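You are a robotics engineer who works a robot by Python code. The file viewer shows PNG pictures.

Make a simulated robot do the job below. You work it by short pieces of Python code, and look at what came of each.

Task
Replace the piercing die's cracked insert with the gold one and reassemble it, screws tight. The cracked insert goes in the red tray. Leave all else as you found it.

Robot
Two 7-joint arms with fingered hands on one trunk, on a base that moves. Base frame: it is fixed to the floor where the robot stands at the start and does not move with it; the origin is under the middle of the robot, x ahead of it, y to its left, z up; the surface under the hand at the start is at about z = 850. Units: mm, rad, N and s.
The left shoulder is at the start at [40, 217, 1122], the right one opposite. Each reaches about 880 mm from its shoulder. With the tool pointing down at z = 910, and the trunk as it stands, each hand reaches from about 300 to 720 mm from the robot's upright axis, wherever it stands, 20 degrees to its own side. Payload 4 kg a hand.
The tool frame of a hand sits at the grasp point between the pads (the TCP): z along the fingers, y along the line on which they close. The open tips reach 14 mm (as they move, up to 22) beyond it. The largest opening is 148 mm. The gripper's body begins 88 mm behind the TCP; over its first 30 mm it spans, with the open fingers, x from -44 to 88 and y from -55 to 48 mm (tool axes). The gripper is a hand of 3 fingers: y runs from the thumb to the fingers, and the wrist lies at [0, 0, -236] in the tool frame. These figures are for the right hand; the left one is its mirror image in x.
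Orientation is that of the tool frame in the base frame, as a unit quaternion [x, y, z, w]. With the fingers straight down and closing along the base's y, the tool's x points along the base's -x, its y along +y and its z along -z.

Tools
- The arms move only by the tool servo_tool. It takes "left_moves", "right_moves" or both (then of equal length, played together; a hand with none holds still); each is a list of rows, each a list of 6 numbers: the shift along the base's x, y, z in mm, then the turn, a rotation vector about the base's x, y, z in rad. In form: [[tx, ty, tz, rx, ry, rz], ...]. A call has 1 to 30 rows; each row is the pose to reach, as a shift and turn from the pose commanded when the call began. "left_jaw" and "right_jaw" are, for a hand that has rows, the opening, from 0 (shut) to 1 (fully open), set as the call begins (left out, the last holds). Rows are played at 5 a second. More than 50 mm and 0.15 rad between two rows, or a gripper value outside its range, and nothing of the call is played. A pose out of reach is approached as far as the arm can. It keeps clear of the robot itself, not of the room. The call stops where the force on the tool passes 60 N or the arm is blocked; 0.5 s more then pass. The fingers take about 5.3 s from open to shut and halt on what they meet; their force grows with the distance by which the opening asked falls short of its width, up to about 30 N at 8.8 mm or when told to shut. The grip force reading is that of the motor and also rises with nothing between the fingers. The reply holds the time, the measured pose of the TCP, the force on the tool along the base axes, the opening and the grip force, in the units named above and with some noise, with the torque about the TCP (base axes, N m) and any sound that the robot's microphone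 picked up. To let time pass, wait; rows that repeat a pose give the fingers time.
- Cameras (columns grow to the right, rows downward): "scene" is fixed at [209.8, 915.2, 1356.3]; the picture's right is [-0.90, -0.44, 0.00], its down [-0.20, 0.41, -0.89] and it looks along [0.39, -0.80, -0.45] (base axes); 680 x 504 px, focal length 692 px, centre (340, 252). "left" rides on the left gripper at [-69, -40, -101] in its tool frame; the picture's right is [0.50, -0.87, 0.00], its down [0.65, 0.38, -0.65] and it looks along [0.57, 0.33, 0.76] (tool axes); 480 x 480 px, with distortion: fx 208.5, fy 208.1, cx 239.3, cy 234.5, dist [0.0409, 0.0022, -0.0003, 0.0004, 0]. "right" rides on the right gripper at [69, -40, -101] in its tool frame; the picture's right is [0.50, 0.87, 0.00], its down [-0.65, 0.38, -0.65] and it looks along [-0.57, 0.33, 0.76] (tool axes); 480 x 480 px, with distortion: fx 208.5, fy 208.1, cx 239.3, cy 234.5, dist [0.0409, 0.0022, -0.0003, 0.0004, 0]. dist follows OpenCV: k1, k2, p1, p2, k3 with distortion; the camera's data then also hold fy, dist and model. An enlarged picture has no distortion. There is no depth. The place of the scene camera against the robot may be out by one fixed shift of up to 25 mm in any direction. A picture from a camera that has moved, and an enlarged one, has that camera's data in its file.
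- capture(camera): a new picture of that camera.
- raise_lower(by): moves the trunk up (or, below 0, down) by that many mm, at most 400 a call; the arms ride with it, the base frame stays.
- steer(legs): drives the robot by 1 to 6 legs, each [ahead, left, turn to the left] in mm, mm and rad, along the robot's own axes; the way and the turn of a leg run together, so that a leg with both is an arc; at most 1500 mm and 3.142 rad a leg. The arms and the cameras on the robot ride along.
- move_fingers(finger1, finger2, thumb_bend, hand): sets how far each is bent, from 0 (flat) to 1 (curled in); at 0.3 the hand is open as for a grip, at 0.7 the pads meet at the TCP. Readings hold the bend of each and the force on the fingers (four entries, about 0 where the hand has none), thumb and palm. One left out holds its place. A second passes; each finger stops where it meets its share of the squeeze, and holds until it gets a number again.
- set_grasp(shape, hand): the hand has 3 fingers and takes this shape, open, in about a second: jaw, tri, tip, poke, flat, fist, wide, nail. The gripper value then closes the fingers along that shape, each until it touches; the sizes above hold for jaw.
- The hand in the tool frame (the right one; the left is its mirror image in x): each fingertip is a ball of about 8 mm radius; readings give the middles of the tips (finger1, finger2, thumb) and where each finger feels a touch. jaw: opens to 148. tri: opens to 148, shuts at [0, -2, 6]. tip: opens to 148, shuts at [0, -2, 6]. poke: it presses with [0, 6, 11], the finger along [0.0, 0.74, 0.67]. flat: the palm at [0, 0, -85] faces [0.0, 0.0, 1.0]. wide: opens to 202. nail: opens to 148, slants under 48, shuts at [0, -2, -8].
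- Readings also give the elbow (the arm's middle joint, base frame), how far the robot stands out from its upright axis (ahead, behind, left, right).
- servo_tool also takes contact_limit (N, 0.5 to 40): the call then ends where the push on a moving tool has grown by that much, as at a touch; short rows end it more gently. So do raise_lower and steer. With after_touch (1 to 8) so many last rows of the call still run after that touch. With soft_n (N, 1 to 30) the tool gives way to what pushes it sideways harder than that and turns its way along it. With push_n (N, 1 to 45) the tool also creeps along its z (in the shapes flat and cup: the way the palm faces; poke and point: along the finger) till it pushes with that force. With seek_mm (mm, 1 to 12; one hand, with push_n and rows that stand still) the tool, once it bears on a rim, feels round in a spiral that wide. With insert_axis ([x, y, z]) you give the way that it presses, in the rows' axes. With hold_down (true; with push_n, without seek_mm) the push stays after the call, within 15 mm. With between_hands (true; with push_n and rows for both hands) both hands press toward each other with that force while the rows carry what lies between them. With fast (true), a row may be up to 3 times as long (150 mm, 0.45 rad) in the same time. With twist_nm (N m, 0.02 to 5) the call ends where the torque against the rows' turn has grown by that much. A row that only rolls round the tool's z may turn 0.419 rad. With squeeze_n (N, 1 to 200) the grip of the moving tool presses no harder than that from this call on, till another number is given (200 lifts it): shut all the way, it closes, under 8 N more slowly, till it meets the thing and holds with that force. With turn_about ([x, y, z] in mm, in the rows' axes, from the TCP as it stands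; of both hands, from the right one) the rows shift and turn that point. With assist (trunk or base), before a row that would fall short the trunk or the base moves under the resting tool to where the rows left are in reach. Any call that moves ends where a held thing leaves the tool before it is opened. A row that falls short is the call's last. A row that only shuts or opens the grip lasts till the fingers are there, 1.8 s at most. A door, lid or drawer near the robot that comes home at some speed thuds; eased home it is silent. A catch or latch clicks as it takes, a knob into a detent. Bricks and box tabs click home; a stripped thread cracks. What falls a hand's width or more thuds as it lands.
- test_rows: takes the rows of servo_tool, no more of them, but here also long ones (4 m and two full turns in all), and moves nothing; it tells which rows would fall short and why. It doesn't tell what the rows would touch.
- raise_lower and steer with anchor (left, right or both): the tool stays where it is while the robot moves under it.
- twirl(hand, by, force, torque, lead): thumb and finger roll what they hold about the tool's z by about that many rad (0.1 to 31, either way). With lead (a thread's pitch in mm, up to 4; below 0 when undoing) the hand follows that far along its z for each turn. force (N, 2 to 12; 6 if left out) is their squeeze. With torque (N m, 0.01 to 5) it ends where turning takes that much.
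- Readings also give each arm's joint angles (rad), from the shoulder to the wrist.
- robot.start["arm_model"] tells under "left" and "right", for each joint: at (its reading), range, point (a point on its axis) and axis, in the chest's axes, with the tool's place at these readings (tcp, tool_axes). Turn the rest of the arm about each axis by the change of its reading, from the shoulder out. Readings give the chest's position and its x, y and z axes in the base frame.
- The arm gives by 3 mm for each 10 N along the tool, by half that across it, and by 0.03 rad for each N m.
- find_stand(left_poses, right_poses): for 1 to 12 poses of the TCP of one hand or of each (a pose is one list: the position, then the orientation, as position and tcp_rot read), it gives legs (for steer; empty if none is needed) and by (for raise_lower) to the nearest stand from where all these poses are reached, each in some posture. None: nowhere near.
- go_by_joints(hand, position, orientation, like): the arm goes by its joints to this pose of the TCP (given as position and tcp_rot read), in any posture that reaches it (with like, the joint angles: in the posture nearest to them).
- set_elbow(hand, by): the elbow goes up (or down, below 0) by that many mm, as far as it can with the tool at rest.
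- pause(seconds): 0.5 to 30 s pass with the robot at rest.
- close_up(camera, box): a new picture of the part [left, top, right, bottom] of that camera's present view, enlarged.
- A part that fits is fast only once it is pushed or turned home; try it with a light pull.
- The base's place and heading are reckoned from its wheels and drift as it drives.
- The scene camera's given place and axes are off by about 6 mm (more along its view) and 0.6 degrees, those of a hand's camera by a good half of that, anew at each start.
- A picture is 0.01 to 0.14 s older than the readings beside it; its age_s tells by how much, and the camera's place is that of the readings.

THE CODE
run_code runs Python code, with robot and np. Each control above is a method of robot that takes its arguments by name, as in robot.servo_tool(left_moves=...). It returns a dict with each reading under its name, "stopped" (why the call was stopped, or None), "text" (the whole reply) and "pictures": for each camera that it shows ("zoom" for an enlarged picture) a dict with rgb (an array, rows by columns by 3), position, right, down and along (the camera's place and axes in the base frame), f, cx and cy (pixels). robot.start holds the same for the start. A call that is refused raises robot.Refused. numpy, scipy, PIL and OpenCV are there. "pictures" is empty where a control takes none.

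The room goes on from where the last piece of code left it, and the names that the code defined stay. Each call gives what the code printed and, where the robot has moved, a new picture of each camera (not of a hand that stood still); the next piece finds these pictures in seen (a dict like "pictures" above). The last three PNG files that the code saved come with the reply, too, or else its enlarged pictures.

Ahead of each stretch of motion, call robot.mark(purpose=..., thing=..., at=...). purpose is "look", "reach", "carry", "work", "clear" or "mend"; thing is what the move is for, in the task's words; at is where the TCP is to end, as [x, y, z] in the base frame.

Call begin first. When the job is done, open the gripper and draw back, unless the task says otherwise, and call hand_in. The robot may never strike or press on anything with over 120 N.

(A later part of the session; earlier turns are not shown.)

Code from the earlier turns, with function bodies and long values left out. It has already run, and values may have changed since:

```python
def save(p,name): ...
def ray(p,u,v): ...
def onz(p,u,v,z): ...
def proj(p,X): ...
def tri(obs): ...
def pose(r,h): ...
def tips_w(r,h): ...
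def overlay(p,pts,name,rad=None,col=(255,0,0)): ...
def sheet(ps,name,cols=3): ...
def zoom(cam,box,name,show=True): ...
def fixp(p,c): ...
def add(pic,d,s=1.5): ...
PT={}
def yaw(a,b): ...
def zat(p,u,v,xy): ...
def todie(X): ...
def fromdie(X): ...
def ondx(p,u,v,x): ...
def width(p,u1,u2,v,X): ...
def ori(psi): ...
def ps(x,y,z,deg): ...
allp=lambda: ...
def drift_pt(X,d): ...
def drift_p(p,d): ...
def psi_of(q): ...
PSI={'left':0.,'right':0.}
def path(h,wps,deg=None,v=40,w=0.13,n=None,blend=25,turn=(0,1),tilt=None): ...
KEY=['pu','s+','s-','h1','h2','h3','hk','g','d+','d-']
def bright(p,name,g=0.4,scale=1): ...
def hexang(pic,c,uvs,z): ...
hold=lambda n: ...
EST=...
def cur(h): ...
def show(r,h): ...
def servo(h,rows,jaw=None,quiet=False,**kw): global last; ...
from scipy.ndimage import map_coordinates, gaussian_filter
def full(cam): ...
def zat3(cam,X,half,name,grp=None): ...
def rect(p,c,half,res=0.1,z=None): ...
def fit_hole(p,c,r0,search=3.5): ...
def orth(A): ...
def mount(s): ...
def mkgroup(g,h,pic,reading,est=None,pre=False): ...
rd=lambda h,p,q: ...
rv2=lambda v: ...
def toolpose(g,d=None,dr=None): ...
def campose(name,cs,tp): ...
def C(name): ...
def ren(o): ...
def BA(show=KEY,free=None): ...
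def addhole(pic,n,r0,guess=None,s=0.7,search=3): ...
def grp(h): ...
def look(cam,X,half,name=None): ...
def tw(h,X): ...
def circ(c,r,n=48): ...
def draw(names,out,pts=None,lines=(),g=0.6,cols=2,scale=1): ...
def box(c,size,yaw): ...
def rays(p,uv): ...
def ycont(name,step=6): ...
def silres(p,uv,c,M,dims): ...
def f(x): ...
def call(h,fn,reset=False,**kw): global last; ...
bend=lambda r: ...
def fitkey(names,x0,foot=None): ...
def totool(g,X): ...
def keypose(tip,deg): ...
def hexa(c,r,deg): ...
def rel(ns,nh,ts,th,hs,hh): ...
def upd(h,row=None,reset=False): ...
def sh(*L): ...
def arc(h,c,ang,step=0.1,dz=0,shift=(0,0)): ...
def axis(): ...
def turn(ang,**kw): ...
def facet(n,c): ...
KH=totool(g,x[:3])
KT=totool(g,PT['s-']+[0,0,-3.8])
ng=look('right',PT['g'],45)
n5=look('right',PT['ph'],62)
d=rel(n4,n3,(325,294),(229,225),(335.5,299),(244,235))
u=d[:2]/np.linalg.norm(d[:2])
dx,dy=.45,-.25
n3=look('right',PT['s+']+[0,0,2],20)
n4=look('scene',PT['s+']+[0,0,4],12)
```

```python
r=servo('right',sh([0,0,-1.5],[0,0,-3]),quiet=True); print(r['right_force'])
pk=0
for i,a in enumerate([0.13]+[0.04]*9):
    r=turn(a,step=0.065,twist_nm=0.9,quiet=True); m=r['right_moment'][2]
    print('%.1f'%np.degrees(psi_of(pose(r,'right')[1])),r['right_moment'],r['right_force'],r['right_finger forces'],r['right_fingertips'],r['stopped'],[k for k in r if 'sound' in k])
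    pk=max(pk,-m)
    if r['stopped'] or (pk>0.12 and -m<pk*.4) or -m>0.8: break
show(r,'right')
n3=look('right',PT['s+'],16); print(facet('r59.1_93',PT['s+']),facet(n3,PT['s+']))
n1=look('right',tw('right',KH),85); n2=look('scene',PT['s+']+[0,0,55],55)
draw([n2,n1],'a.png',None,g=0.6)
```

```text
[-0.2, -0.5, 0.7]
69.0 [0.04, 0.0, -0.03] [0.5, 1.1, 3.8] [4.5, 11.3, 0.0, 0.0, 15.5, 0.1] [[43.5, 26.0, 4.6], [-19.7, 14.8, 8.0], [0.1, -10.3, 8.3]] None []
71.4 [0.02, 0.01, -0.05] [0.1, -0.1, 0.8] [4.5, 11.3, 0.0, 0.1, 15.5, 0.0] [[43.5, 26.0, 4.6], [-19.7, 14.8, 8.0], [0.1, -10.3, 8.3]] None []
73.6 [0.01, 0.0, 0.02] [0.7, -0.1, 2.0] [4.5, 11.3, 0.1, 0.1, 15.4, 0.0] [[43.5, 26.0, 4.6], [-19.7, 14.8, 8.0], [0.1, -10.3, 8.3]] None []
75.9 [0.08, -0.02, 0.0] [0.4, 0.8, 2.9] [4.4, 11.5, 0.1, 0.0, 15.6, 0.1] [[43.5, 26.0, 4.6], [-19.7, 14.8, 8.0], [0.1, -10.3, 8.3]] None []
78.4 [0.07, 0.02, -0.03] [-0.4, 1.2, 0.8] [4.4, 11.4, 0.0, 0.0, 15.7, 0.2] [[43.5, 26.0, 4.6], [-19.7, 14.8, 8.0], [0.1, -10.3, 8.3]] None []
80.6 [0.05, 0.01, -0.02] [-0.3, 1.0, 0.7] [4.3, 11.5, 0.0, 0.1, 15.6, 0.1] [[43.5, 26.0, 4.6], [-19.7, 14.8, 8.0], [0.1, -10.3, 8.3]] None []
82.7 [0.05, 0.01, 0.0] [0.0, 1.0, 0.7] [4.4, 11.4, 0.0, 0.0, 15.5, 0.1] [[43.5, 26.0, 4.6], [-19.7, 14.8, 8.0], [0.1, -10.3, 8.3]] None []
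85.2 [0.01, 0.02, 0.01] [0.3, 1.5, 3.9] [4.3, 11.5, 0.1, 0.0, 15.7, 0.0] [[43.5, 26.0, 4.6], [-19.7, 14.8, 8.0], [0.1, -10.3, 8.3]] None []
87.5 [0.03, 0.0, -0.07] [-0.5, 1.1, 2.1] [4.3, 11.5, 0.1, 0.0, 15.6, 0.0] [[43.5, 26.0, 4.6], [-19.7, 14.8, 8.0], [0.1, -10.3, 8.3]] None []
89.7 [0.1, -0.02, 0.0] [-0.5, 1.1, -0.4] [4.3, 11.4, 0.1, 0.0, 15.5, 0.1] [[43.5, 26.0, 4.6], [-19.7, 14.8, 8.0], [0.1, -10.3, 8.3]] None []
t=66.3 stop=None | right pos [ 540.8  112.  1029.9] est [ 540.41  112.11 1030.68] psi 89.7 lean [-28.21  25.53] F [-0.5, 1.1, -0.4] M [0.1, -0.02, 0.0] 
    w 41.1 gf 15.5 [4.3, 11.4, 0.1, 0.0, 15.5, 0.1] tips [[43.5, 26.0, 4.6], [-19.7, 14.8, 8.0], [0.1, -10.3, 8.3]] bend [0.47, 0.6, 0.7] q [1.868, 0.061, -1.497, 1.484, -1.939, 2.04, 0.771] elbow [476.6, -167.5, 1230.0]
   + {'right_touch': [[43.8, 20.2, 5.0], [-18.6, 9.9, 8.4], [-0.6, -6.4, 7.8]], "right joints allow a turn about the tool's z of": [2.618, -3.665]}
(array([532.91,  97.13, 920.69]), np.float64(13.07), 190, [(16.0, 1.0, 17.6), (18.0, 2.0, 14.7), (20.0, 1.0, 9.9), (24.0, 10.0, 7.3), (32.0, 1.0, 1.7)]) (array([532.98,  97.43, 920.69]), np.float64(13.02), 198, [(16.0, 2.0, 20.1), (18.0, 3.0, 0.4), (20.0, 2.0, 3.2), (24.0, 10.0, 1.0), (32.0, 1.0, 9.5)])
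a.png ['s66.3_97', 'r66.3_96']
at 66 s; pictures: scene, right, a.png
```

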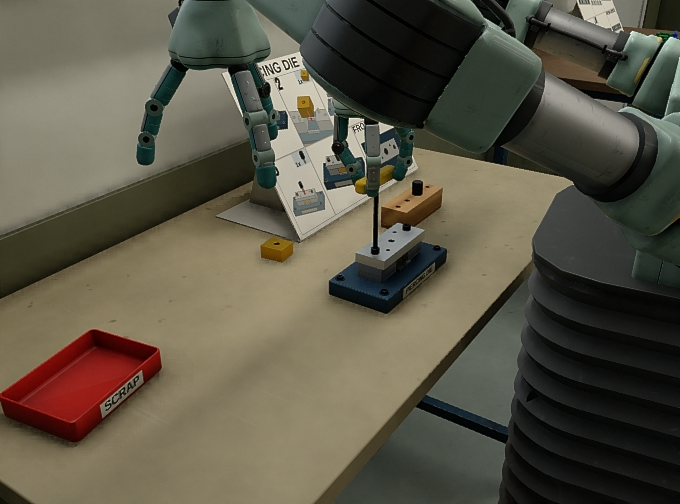

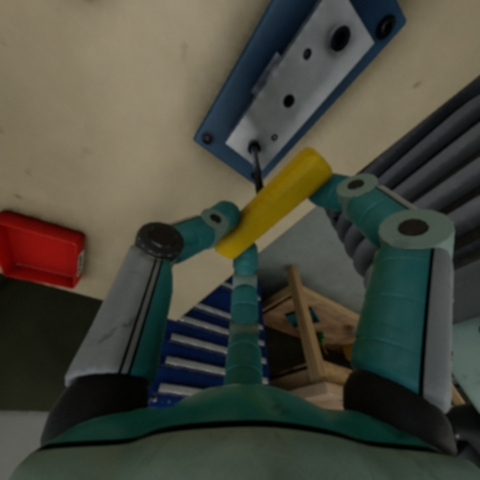

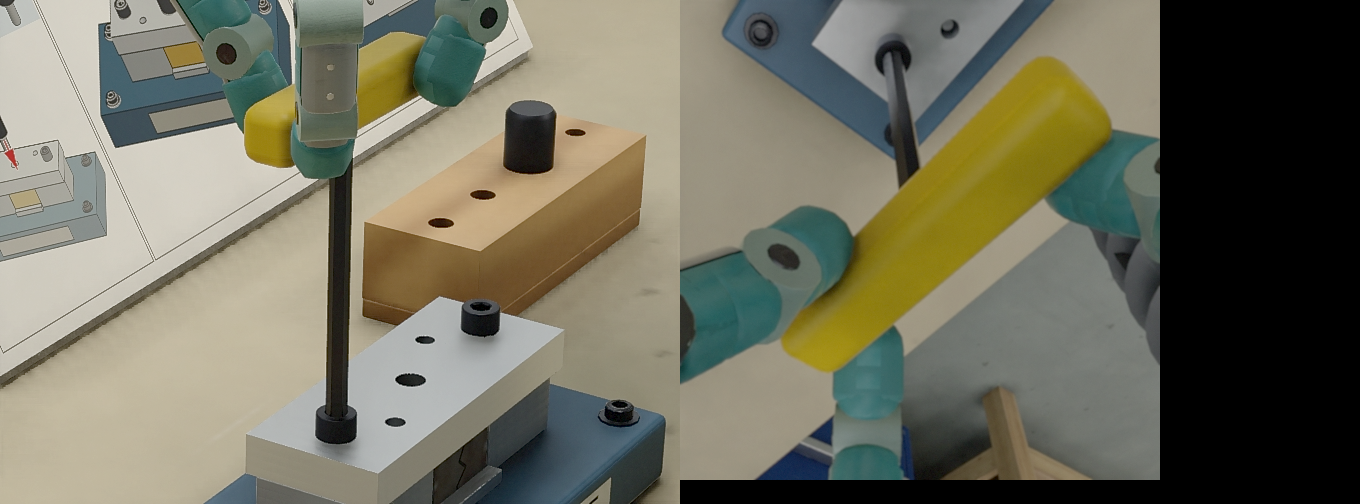

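```python
def head_z(name,c,z0):
    "height of a screw head's top, from its dark outline against the scene"
    p=C(name); g=gaussian_filter(np.asarray(p['rgb']).astype(float).mean(2)**.5,0.8); out=[]
    v=(np.array(c[:2])-p['position'][:2]); a0=np.arctan2(v[1],v[0])
    for sgn,off,rad in [(1,-0.3,6.4),(-1,-8,6.5)]:
        th=a0+(0 if sgn>0 else np.pi)+np.linspace(-.8,.8,25); zs=np.arange(z0-2,z0+2,0.02); I=[]
        for z in zs:
            uv=proj(p,np.stack([c[0]+rad*np.cos(th),c[1]+rad*np.sin(th),np.full(25,z+off)],1)); I.append(map_coordinates(g,[uv[:,1],uv[:,0]],order=1,mode='nearest').mean())
        out.append(zs[np.argmax(sgn*np.gradient(gaussian_filter(np.array(I),4)))])
    return np.array(out)
n4=look('scene',PT['s-']+[0,0,4],12)
print(head_z('s38.4_65',PT['s-'],920.7),head_z('s_sm',PT['s-'],920.7),head_z(n4,PT['s-'],920.7))
n5=look('scene',PT['s+']+[0,0,4],12); print(head_z('s_sp',PT['s+'],920.7),head_z('s55.2_86',PT['s+'],920.7),head_z(n5,PT['s+'],920.7))
draw(['s38.4_65',n4],'a.png',g=.45)
nt=look('right',[744,459,865],55); n6=look('right',PT['ph'],62)
for h,rr in [('ph',5),('d+',3.3),('d-',3.3)]: addhole(n6,h,rr)
BA(KEY+['ph','right'])
```

```text
[919.68 920.74] [919.7  920.72] [919.82 920.8 ]
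[920.64 920.64] [920.66 920.6 ] [920.68 920.6 ]
a.png ['s38.4_65', 's66.3_98']
r66.3_101 ph [526.54  50.9  912.89] 9.87 0.02
r66.3_101 d+ [519.64  81.09 912.88] 6.57 0.06
r66.3_101 d- [533.59  20.7  912.88] 6.62 0.02
right [ 0.02  0.03 -0.15 -1.96 -2.56 -1.26] sd [0.43 0.52 0.49]
d+ [519.95  80.89 912.81] sd [0.27 0.28 0.57]
d- [533.82  20.33 912.82] sd [0.26 0.28 0.57]
g [719.19  61.64 872.21] sd [0.64 0.57 0.91]
h1 [ 583.49 -123.98  889.75] sd [0.42 0.36 0.7 ]
h2 [ 578.97 -156.91  889.74] sd [0.44 0.39 0.71]
h3 [ 574.01 -192.79  889.74] sd [0.49 0.48 0.72]
hk [ 567.93 -234.32  889.74] sd [0.77 0.75 0.72]
ph [526.87  50.61 912.84] sd [0.26 0.27 0.57]
pu [527.08  50.66 936.13] sd [0.29 0.3  0.6 ]
s+ [533.39  97.1  920.75] sd [0.29 0.32 0.56]
s- [520.48   3.75 920.71] sd [0.3  0.31 0.57]
cost 63 []
at 66 s; pictures: a.png
```

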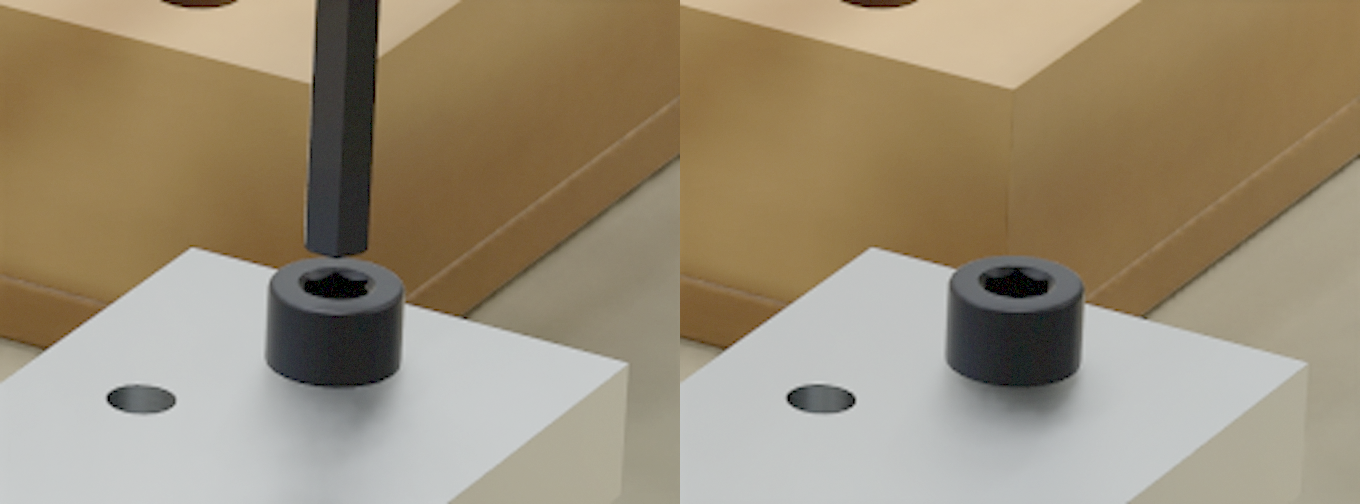

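```python
r=turn(np.radians(30),step=0.13,dz=0.2,twist_nm=0.9,quiet=True); print(r['right_moment'])
hk=PT['hk']; KT=np.array([17.6,5.0,114.0]); tg,tl=keypose(hk+[0,1.5,5],1.6)
robot.mark(purpose='carry',thing='hex key',at=list(tg-[0,0,33]))
r=servo('right',sh([0,0,2],[0,0,5],[0,0,9]),contact_limit=8,quiet=True); print(r['stopped'])
p0=EST['right'][0].copy()
r=servo('right',path('right',[p0+[0,-5,12],[tg[0],tg[1]+3,p0[2]+5],tg],1.6,tilt=tl,blend=[10,22],turn=(0,.9)))
n3=look('right',hk+[0,0,2],20); n4=look('scene',hk+[0,0,4],12)
draw([n4,n3],'a.png',[tw('right',KT)],g=0.5); print(tw('right',KT))
```

```text
[0.1, 0.02, 0.0]
None
t=74.0 stop=None | right pos [ 583.9 -239.3 1007.1] est [ 583.86 -239.29 1007.19] psi 1.8 lean [17.83 10.28] F [-0.3, 0.3, -0.4] M [0.0, -0.02, -0.01] 
    w 41.0 gf 15.6 [4.0, 11.5, 0.1, 0.0, 15.2, 0.0] tips [[42.8, 25.4, 4.4], [-19.7, 14.8, 8.0], [0.2, -10.7, 7.7]] bend [0.47, 0.6, 0.7] q [1.82, 0.867, -1.536, 1.73, -2.142, 2.168, 1.66] elbow [379.8, -433.6, 1184.6]
   + {'right_touch': [[44.0, 21.0, 5.3], [-18.4, 10.3, 7.6], [-0.5, -5.7, 7.5]], "right joints allow a turn about the tool's z of": [1.745, -4.712]}
a.png ['s74.0_103', 'r74.0_102']
[ 569.19 -234.38  892.79]
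at 74 s; pictures: scene, right, a.png
```

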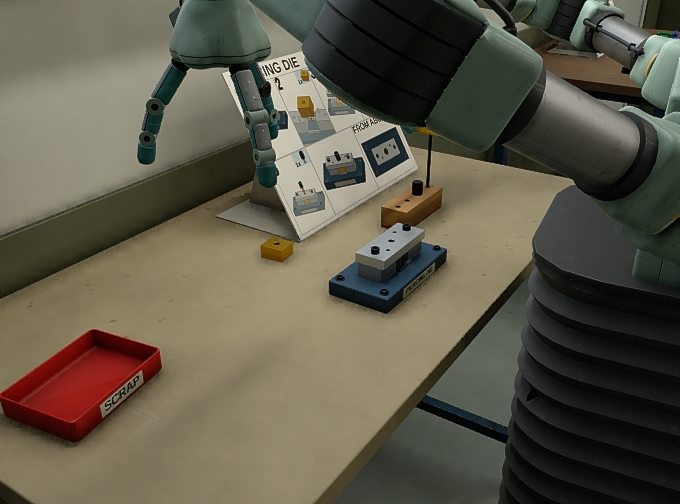

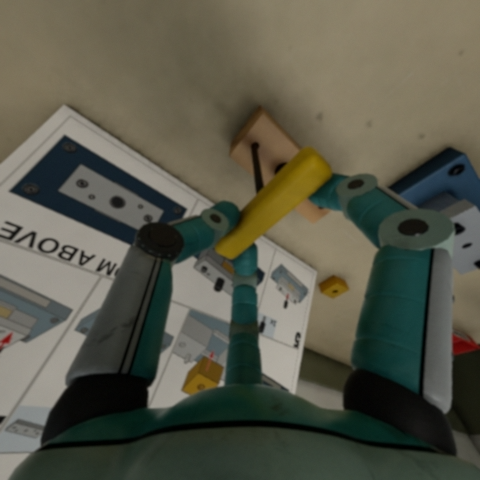

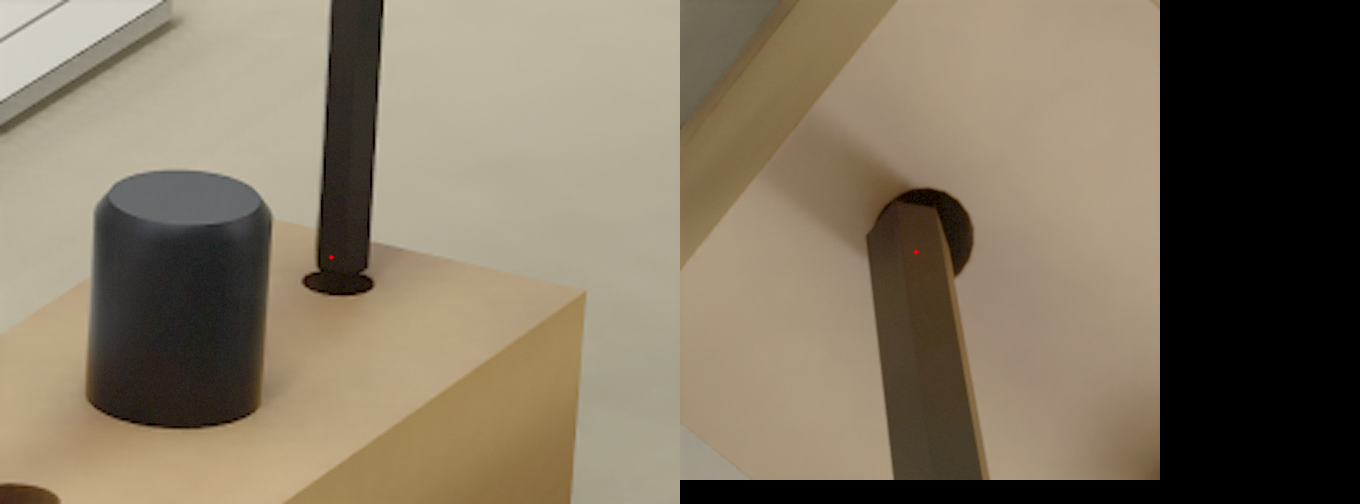

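```python
d=rel(n4,n3,(342.5,265),(228,244),(338,282.5),(244,237)); dx,dy=d[:2]
r=servo('right',sh([dx,dy,-.2],[dx,dy,-.8],[dx,dy,-2],[dx,dy,-4],[dx,dy,-9],[dx,dy,-16],[dx,dy,-23],[dx,dy,-28],[dx,dy,-31.5]),contact_limit=3.5)
n3=look('right',hk+[0,0,2],20); n4=look('scene',hk+[0,0,4],12)
draw([n4,n3],'a.png',[tw('right',KT)],g=0.5); print(tw('right',KT))
```

```text
tip [ 568.63 -235.19  891.82] [0.6, 0.6] hole [ 568.27 -233.87  890.04] [0.3, 0.3] hole-tip [-0.36  1.33 -1.77]
t=76.6 stop=None | right pos [ 580.5 -238.5  977.1] est [ 581.1  -238.39  976.82] psi 1.8 lean [23.83 10.38] F [1.8, -0.3, 0.0] M [-0.01, -0.13, 0.0] 
    w 41.0 gf 15.1 [3.9, 11.3, 0.1, 0.0, 15.3, 0.0] tips [[42.8, 25.4, 4.4], [-19.7, 14.8, 8.0], [0.2, -10.7, 7.7]] bend [0.47, 0.6, 0.7] q [1.749, 0.883, -1.52, 1.777, -2.157, 2.11, 1.719] elbow [380.7, -435.1, 1166.3]
   + {'right_touch': [[44.1, 19.5, 4.5], [-19.6, 10.2, 7.3], [-0.8, -5.8, 8.5]], "right joints allow a turn about the tool's z of": [1.745, -4.712]}
a.png ['s76.6_105', 'r76.6_104']
[ 566.79 -232.55  862.07]
at 77 s; pictures: scene, right, a.png
```

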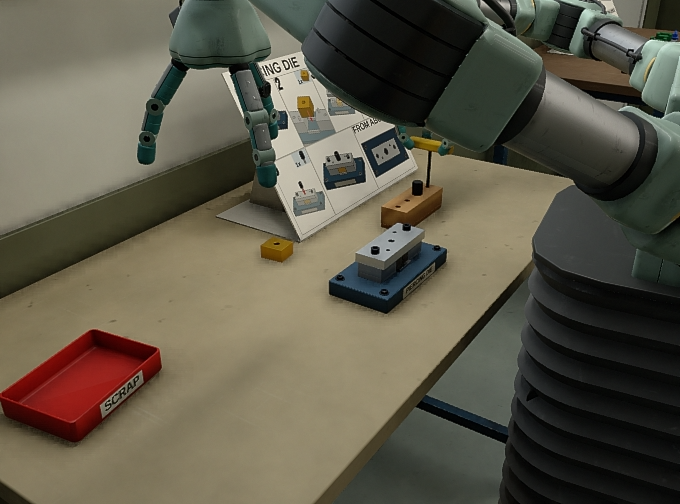

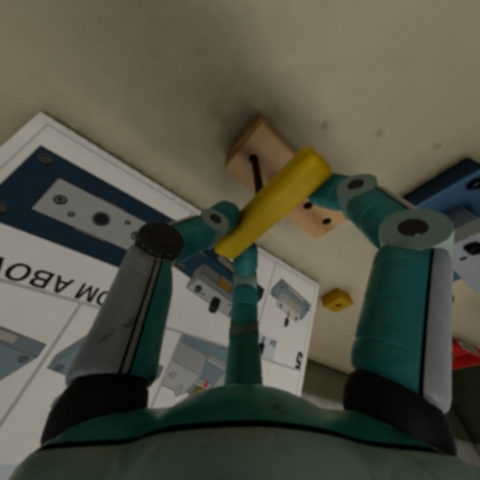

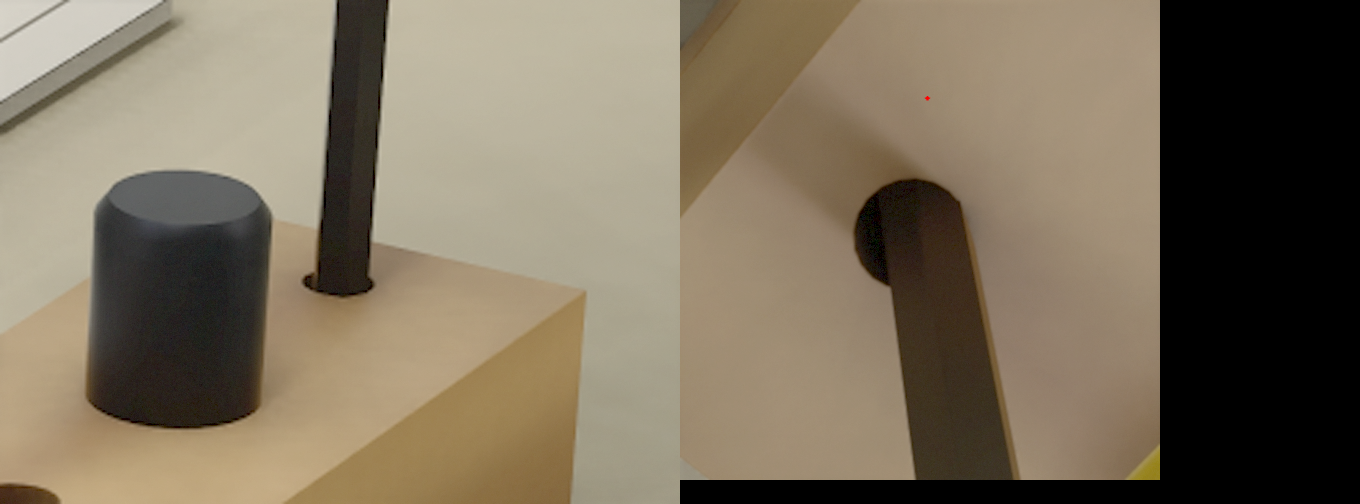

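```python
r=servo('right',sh([1,0,-1.5],[1.8,0,-3]),quiet=True); print(r['right_force'])
p0=EST['right'][0].copy(); s=PT['s-']
robot.mark(purpose='clear',thing='hex key',at=list(p0+[0,0,30]))
r=call('right','set_grasp',hand='right',shape='tip')
robot.mark(purpose='reach',thing='screws',at=[s[0],s[1],927.5])
r=servo('right',sh([0,0,8],[0,1,20],[-1,6,29]),quiet=True)
r=servo('right',path('right',[[p0[0]-15,p0[1]+85,1008],[s[0],s[1]-2,965],[s[0],s[1]-1.5,942]],-8,n=20,blend=[30,15]),jaw=24)
n3=look('right',s+[0,0,6],45); n4=look('scene',s+[0,0,14],30)
draw([n4,n3],'a.png',[tw('right',[0,0,6]),s],g=0.5)
```

```text
[0.1, 0.0, 0.1]
t=78.3 stop=None | right pos [ 584.  -236.7  974.8] est [ 583.62 -237.45  974.53] psi 1.8 lean [17.8  12.28] F [-0.3, -0.3, -0.1] M [0.0, 0.01, 0.03] 
    w 142.4 gf 0.0 [0.1, 0.0, 0.0, 0.0, 0.0, 0.1] tips [[69.6, 40.3, 6.4], [-70.5, 41.2, 7.0], [0.0, -82.3, 6.1]] bend [0.3, 0.31, 0.32] q [1.744, 0.878, -1.522, 1.766, -2.159, 2.105, 1.716] elbow [379.2, -434.9, 1165.4]
t=84.0 stop=None | right pos [521.1   2.9 942.2] est [521.04   2.84 942.18] psi -7.9 lean [ 1.72 -4.13] F [0.7, 1.3, 0.1] M [0.0, 0.01, 0.0] 
    w 24.5 gf 0.1 [0.1, 0.1, 0.0, 0.0, 0.0, 0.1] tips [[16.9, 10.3, 7.2], [-16.6, 10.0, 5.6], [0.1, -20.5, 6.0]] bend [0.64, 0.64, 0.63] q [1.571, 0.342, -1.377, 1.897, -2.285, 2.192, 2.494] elbow [482.6, -268.6, 1126.7]
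   + {"right joints allow a turn about the tool's z of": [0.873, -5.585]}
a.png ['s84.0_107', 'r84.0_106']
at 84 s; pictures: scene, right, a.png
```

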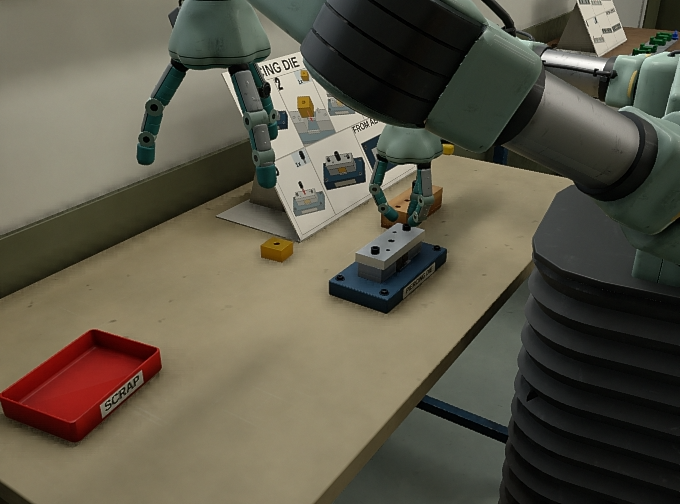

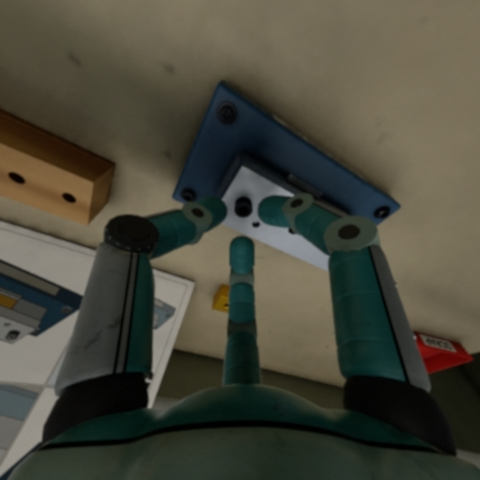

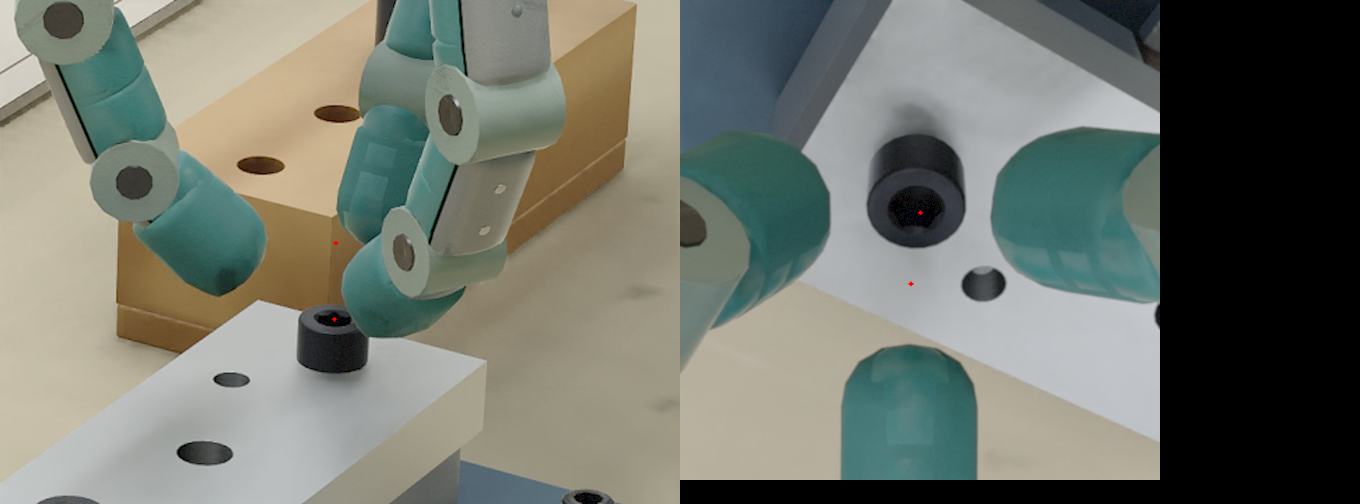

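```python
r=servo('right',sh([-.3,.5,-5],[-.3,.5,-10],[-.3,.5,-13],[-.3,.5,-15],[-.3,.5,-16.5],[-.3,.5,-18],[0,0,0.8]),contact_limit=2.5,after_touch=1)
robot.mark(purpose='work',thing='screws',at=list(EST['right'][0]))
r=call('right','twirl',reset=True,hand='right',by=-9.4,force=5)
print(r['text'][-600:])
n3=look('right',s+[0,0,2],45); n4=look('scene',s+[0,0,4],20)
draw([n4,n3],'a.png',[tw('right',[0,0,6]),s],g=0.5)
```

```text
t=87.2 stop=None | right pos [521.3   2.2 946.4] est [521.25   2.33 945.72] psi -7.9 lean [ 1.72 -4.13] F [-0.5, -0.4, 0.1] M [0.02, 0.0, 0.02] 
    w 24.3 gf 0.0 [0.0, 0.0, 0.0, 0.0, 0.0, 0.0] tips [[18.3, 9.5, 6.2], [-16.6, 10.0, 5.6], [0.1, -20.5, 6.0]] bend [0.63, 0.64, 0.63] q [1.581, 0.346, -1.374, 1.899, -2.276, 2.196, 2.491] elbow [483.2, -269.0, 1131.2]
   + {"right joints allow a turn about the tool's z of": [0.873, -5.585], 'a touch in row 6; it went on from row 7': ''}
t=89.1 stop=the jaws are shut, and hold nothing | right pos [521.3   2.1 946.4] est [521.3    2.1  946.39] psi -7.9 lean [ 1.72 -4.13] F [0.17, 0.11, -0.04] M [-0.02, 0.0, 0.0] 
    w 0.0 gf 5.3 [0.0, 0.1, 0.1, 0.1, 0.1, 0.0] tips [[5.6, 2.3, 7.5], [-5.8, 3.0, 5.5], [-0.1, -7.3, 6.2]] bend [0.7, 0.7, 0.7] q [1.581, 0.346, -1.374, 1.899, -2.276, 2.196, 2.491] elbow [483.2, -269.0, 1131.2]
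   + {'fingers rolled': 0.0, 'strokes': 0}
t_shape: tip
right_bend: [0.7, 0.7, 0.7]
right_finger forces: [0.0, 0.1, 0.1, 0.1, 0.1, 0.0]
right_fingertips: [[5.6, 2.3, 7.5], [-5.8, 3.0, 5.5], [-0.1, -7.3, 6.2]]
right_joint angles: [1.581, 0.346, -1.374, 1.899, -2.276, 2.196, 2.491]
right_elbow: [483.2, -269.0, 1131.2]
trunk travel left (down, up): [-291.0, 214.0]
robot x, y, heading: [88.9, 46.7, -0.006]
stands out: [595.0, 276.0, 526.0, 373.0]
chest position: [95.7, 45.6, 1121.0]
chest axes: [[1.0, -0.0038, -0.0046], [0.0038, 1.0, -0.0011], [0.0046, 0.001, 1.0]]
fingers rolled: 0.0
strokes: 0
stopped: the jaws are shut, and hold nothing
a.png ['s89.1_109', 'r89.1_108']
at 89 s; pictures: scene, right, a.png
```

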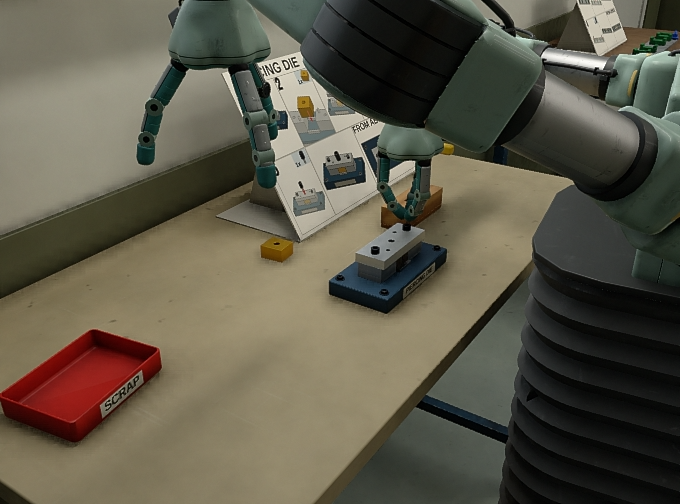

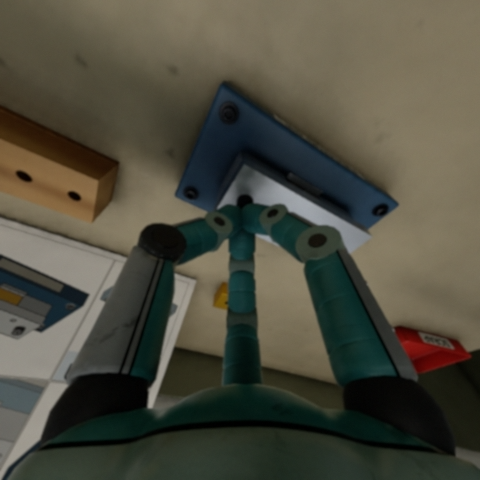

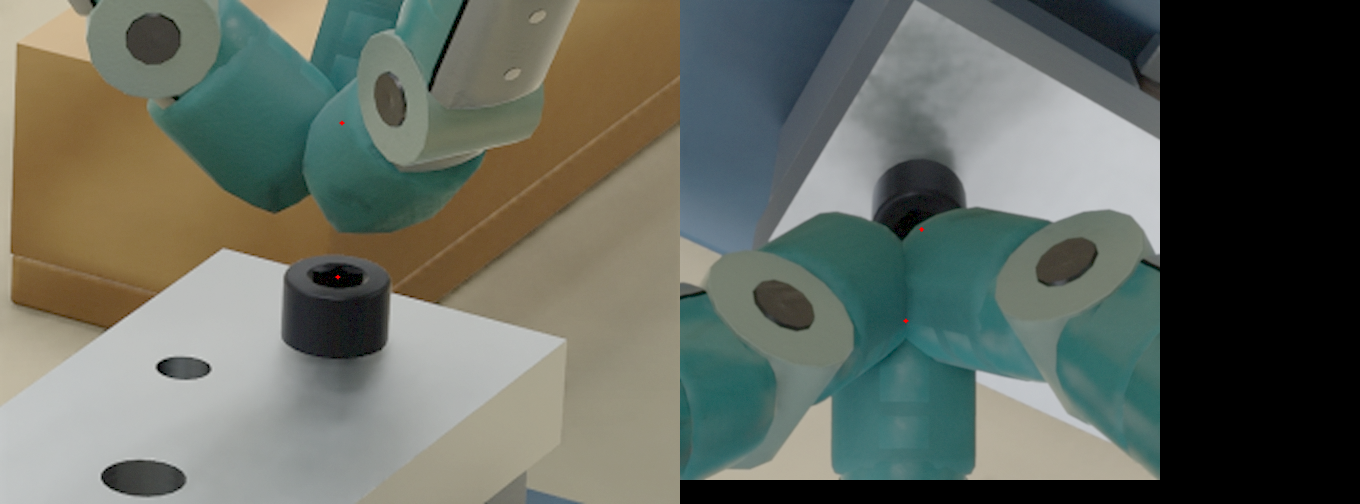

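```python
robot.mark(purpose='mend',thing='screws',at=[520.7,3.5,927.8])
r=servo('right',sh([0,.2,0],[-.2,.6,-1],[-.4,1.1,-3],[-.4,1.1,-6],[-.4,1.1,-10],[-.4,1.1,-14],[-.4,1.1,-17],[-.4,1.1,-18.6]),jaw=22)
robot.mark(purpose='work',thing='screws',at=list(EST['right'][0]))
r=call('right','twirl',reset=True,hand='right',by=-9.4,force=5)
n3=look('right',s+[0,0,2],45); n4=look('scene',s+[0,0,4],20)
draw([n4,n3],'a.png',[tw('right',[0,0,6]),s],g=0.5)
```

```text
t=91.7 stop=None | right pos [520.8   3.8 928.1] est [520.85   3.51 927.95] psi -8.0 lean [ 1.71 -4.13] F [-1.1, -0.1, -0.2] M [0.02, -0.03, 0.02] 
    w 21.4 gf 0.0 [0.1, 0.0, 0.0, 0.1, 0.0, 0.0] tips [[15.4, 8.5, 5.5], [-17.1, 10.2, 6.2], [-0.4, -19.2, 5.4]] bend [0.64, 0.64, 0.64] q [1.548, 0.346, -1.388, 1.908, -2.299, 2.173, 2.508] elbow [481.6, -268.5, 1117.2]
   + {"right joints allow a turn about the tool's z of": [0.873, -5.76]}
t=104.0 stop=the grip shut on nothing | right pos [519.4   2.4 935.8] est [519.41   2.41 935.72] psi -128.3 lean [ 3.54 -2.73] F [0.26, 0.03, 1.06] M [0.01, 0.01, 0.03] 
    w 0.0 gf 2.7 [0.1, 0.1, 0.1, 0.0, 0.0, 0.0] tips [[5.6, 4.1, 6.3], [-7.3, 5.2, 6.1], [0.4, -6.0, 6.6]] bend [0.7, 0.7, 0.7] q [1.904, 0.335, -1.824, 1.906, -1.798, 1.606, -1.452] elbow [464.7, -271.0, 1232.7]
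   + {'fingers rolled': -4.451, 'strokes': 2}
a.png ['s104.0_111', 'r104.0_110']
at 104 s; pictures: scene, right, a.png
```

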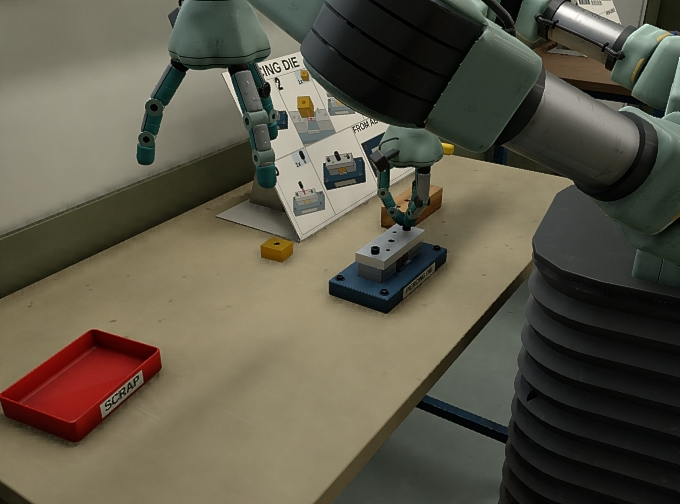

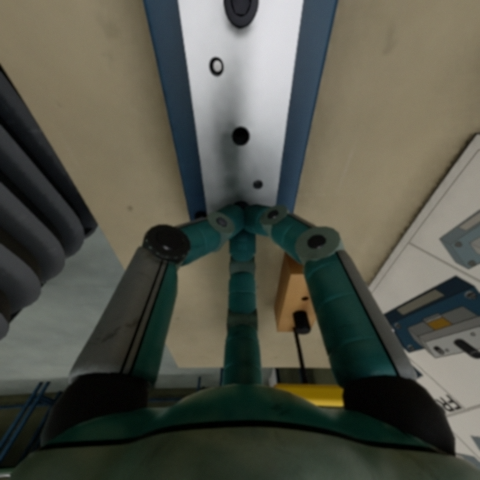

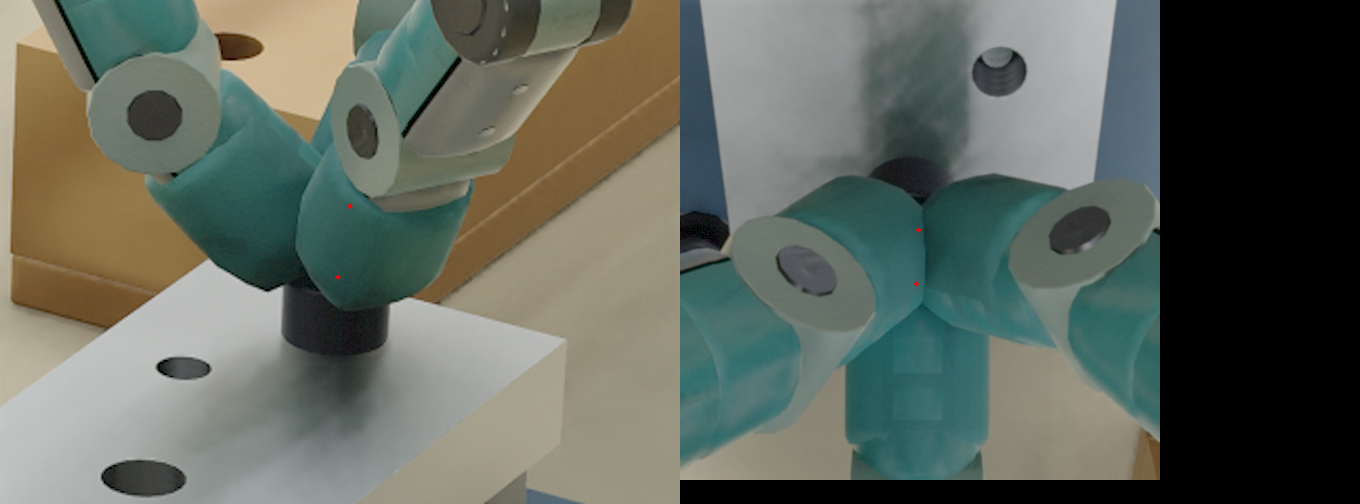

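```python
PSI['right']=np.radians(231.7); cur('right')
def roll(to,deg,jaw=None,late=0.,h='right',**kw):
    p0,q0,a0=cur(h); da=np.radians(deg)-a0; n=int(np.ceil(abs(da)/0.41))+1
    k=np.ones(n); k[0]=k[-1]=.5; u=np.cumsum(k)/k.sum(); d=np.array(to)-p0
    rows=[list(d*np.clip((x-late)/(1-late),0,1))+[0,0,da*x] for x in u]
    r=servo(h,rows,jaw=jaw,**kw)
    if r['stopped']:
        import re; m=re.search(r'row (\d+)',r['stopped']); PSI[h]=a0+da*u[min(n,int(m.group(1)))-1] if m else a0+da
    else: PSI[h]=a0+da
    cur(h); return r
robot.mark(purpose='work',thing='screws',at=[s[0],s[1],927.8])
r=roll([s[0],s[1],927.9],-40,jaw=19,late=.4)
r=servo('right',hold(1),jaw=0,squeeze_n=4)
n3=look('right',s+[0,0,2],45); n4=look('scene',s+[0,0,4],20)
draw([n4,n3],'a.png',[tw('right',[0,0,6]),s],g=0.5)
```

```text
t=107.4 stop=None | right pos [521.5   4.  927.8] est [521.27   3.94 927.82] psi -41.2 lean [-3.04  3.28] F [0.2, 1.0, 1.5] M [0.02, 0.0, 0.01] 
    w 19.5 gf 0.1 [0.0, 1.3, 0.0, 0.0, 0.0, 0.0] tips [[15.1, 9.0, 6.7], [-14.4, 9.2, 6.0], [-0.9, -18.1, 5.3]] bend [0.65, 0.65, 0.65] q [1.499, 0.339, -1.323, 1.906, -2.379, 2.258, 3.033] elbow [480.0, -268.2, 1103.0]
   + {'right_touch': [None, [-14.5, 4.9, 15.8], None], "right joints allow a turn about the tool's z of": [0.349, -6.283]}
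t=108.7 stop=None | right pos [521.6   5.3 928.7] est [521.42   4.56 928.22] psi -41.1 lean [-3.04  3.28] F [0.42, 0.02, 1.23] M [-0.01, -0.02, -0.01] 
    w 10.9 gf 3.5 [2.6, 2.2, 0.0, 0.0, 4.2, 0.0] tips [[11.0, 7.6, 5.8], [-9.9, 6.1, 5.4], [0.3, -13.1, 5.6]] bend [0.67, 0.68, 0.67] q [1.499, 0.339, -1.325, 1.906, -2.379, 2.258, 3.032] elbow [480.0, -268.2, 1103.0]
   + {'right_touch': [[6.2, 2.1, 7.2], [-4.6, 2.9, 7.5], [0.3, -9.3, 7.9]], "right joints allow a turn about the tool's z of": [0.349, -6.283]}
a.png ['s108.7_113', 'r108.7_112']
at 109 s; pictures: scene, right, a.png
```

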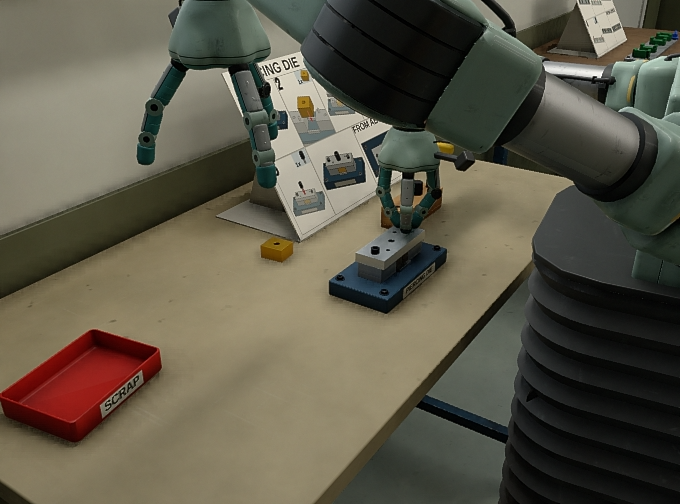

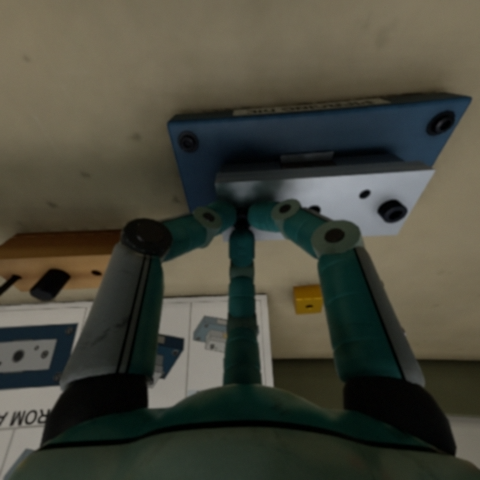

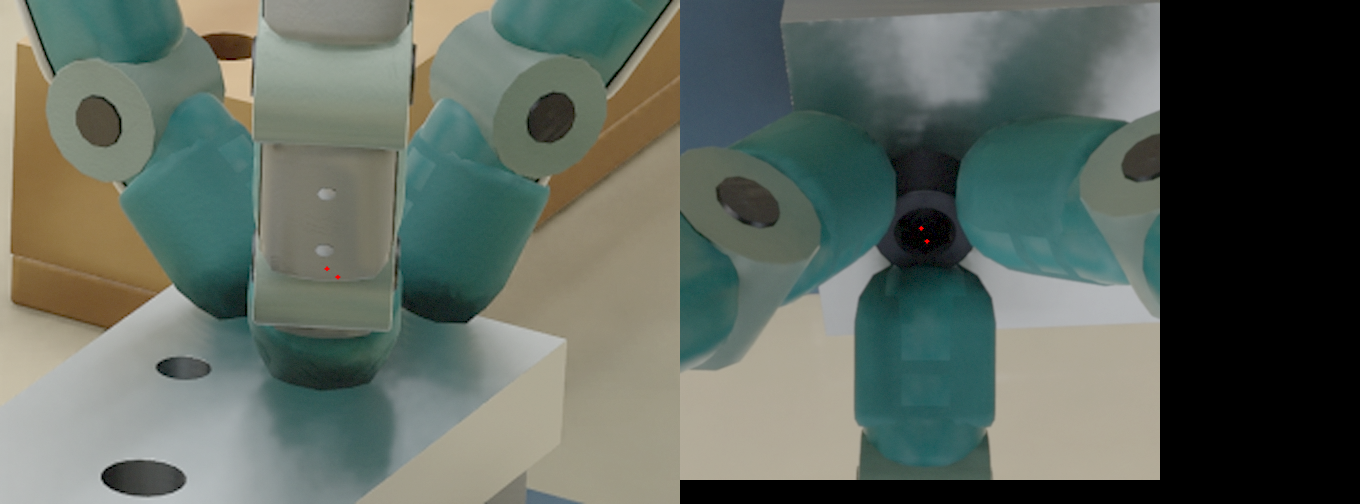

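```python
r=roll([s[0],s[1],928.2],300,twist_nm=0.3)
n3=look('right',s+[0,0,2],45); n4=look('scene',s+[0,0,4],20)
draw([n4,n3],'a.png',[tw('right',[0,0,6]),s],g=0.5)
```

```text
t=112.5 stop=None | right pos [519.9   2.7 929. ] est [520.03   2.94 928.82] psi -60.2 lean [0.27 4.47] F [-0.8, 1.4, 3.1] M [0.0, 0.03, -0.01] 
    w 10.3 gf 4.6 [3.4, 3.0, 0.1, 0.0, 3.0, 0.0] tips [[10.8, 5.7, 4.6], [-10.1, 4.6, 5.1], [0.0, -12.3, 4.7]] bend [0.68, 0.69, 0.67] q [1.937, 0.323, -1.897, 1.908, -1.74, 1.508, -2.618] elbow [465.1, -264.0, 1241.1]
   + {'right_touch': [[6.3, 1.4, 6.9], [-4.3, 2.5, 6.8], [0.4, -6.0, 6.4]], "right joints allow a turn about the tool's z of": [6.283, -0.349]}
a.png ['s112.5_115', 'r112.5_114']
at 112 s; pictures: scene, right, a.png
```

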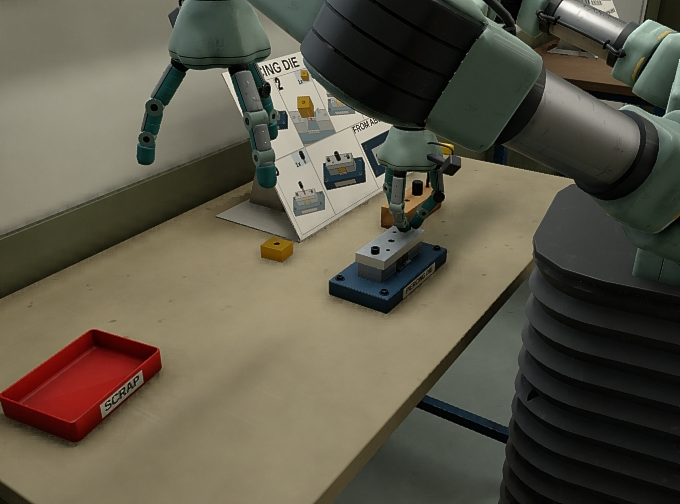

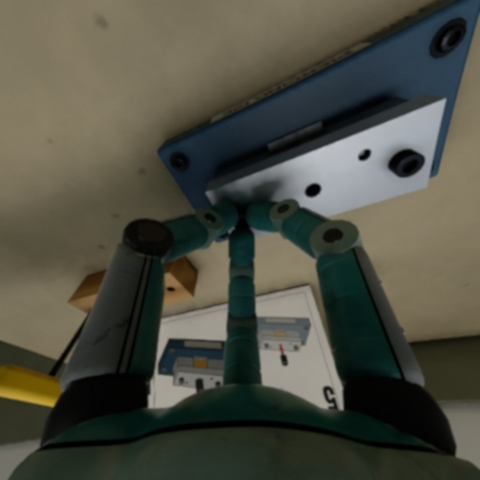

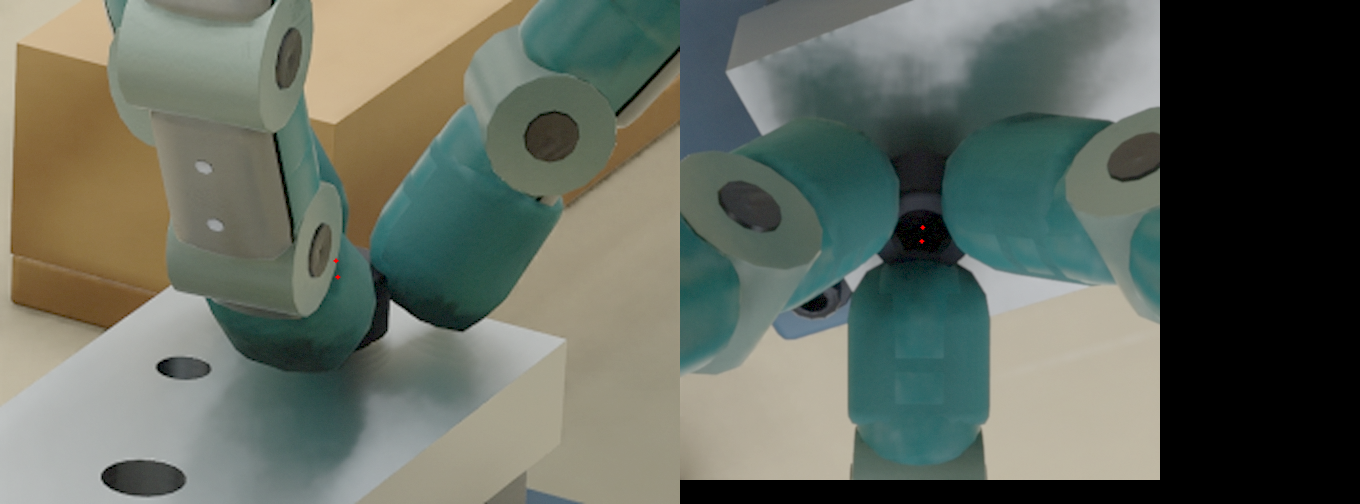

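```python
def rise(sn,h='right',z=0):
    s=PT[sn]; n=look(h,s+[0,0,z],24); m=look(h,PT['ph'],30)
    c,d,e=fit_hole(C(m),PT['ph'],5,2.5); off=c-PT['ph']
    p=C(n); g=gaussian_filter(np.asarray(p['rgb']).astype(float).mean(2)**.5,0.8); c=s+off
    v=c[:2]-p['position'][:2]; a0=np.arctan2(v[1],v[0]); out=[]
    for sgn,o,rad in [(1,-0.2,6.42),(-1,-8,6.5)]:
        th=a0+(0 if sgn>0 else np.pi)+np.linspace(-.8,.8,25); zs=np.arange(-1,14,0.03); I=[]
        for zz in zs:
            uv=proj(p,np.stack([c[0]+rad*np.cos(th),c[1]+rad*np.sin(th),np.full(25,s[2]+zz+o)],1)); I.append(map_coordinates(g,[uv[:,1],uv[:,0]],order=1,mode='nearest').mean())
        out.append(zs[np.argmax(sgn*np.gradient(gaussian_filter(np.array(I),4)))])
    print('rise',np.array(out),'off',off,d,e); return n,out
r=servo('right',hold(1),jaw=20,quiet=True)
r=roll([s[0]-.4,s[1]-.3,928.1],-28)
n3,_=rise('s-'); n4=look('scene',s+[0,0,4],20)
draw([n4,n3],'a.png',None,g=0.5)
```

```text
t=117.3 stop=None | right pos [519.4   5.1 928.1] est [519.56   4.72 928.1 ] psi -28.5 lean [-2.4  6.8] F [-0.1, 0.2, 3.3] M [0.05, -0.01, 0.03] 
    w 19.0 gf 0.0 [1.1, 1.1, 0.0, 0.1, 0.1, 0.0] tips [[15.1, 9.1, 5.8], [-15.2, 9.4, 5.5], [-0.1, -18.6, 5.9]] bend [0.65, 0.65, 0.65] q [1.52, 0.346, -1.354, 1.911, -2.334, 2.208, 2.843] elbow [483.3, -270.5, 1108.8]
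   + {'right_touch': [[13.2, 8.2, 15.5], [-14.9, 7.2, 14.7], None], "right joints allow a turn about the tool's z of": [0.524, -6.109]}
rise [-0.19  0.56] off [-0.86 -0.42  0.  ] 10.78 0.23
a.png ['s117.3_118', 'r117.3_116']
at 117 s; pictures: scene, right, a.png
```

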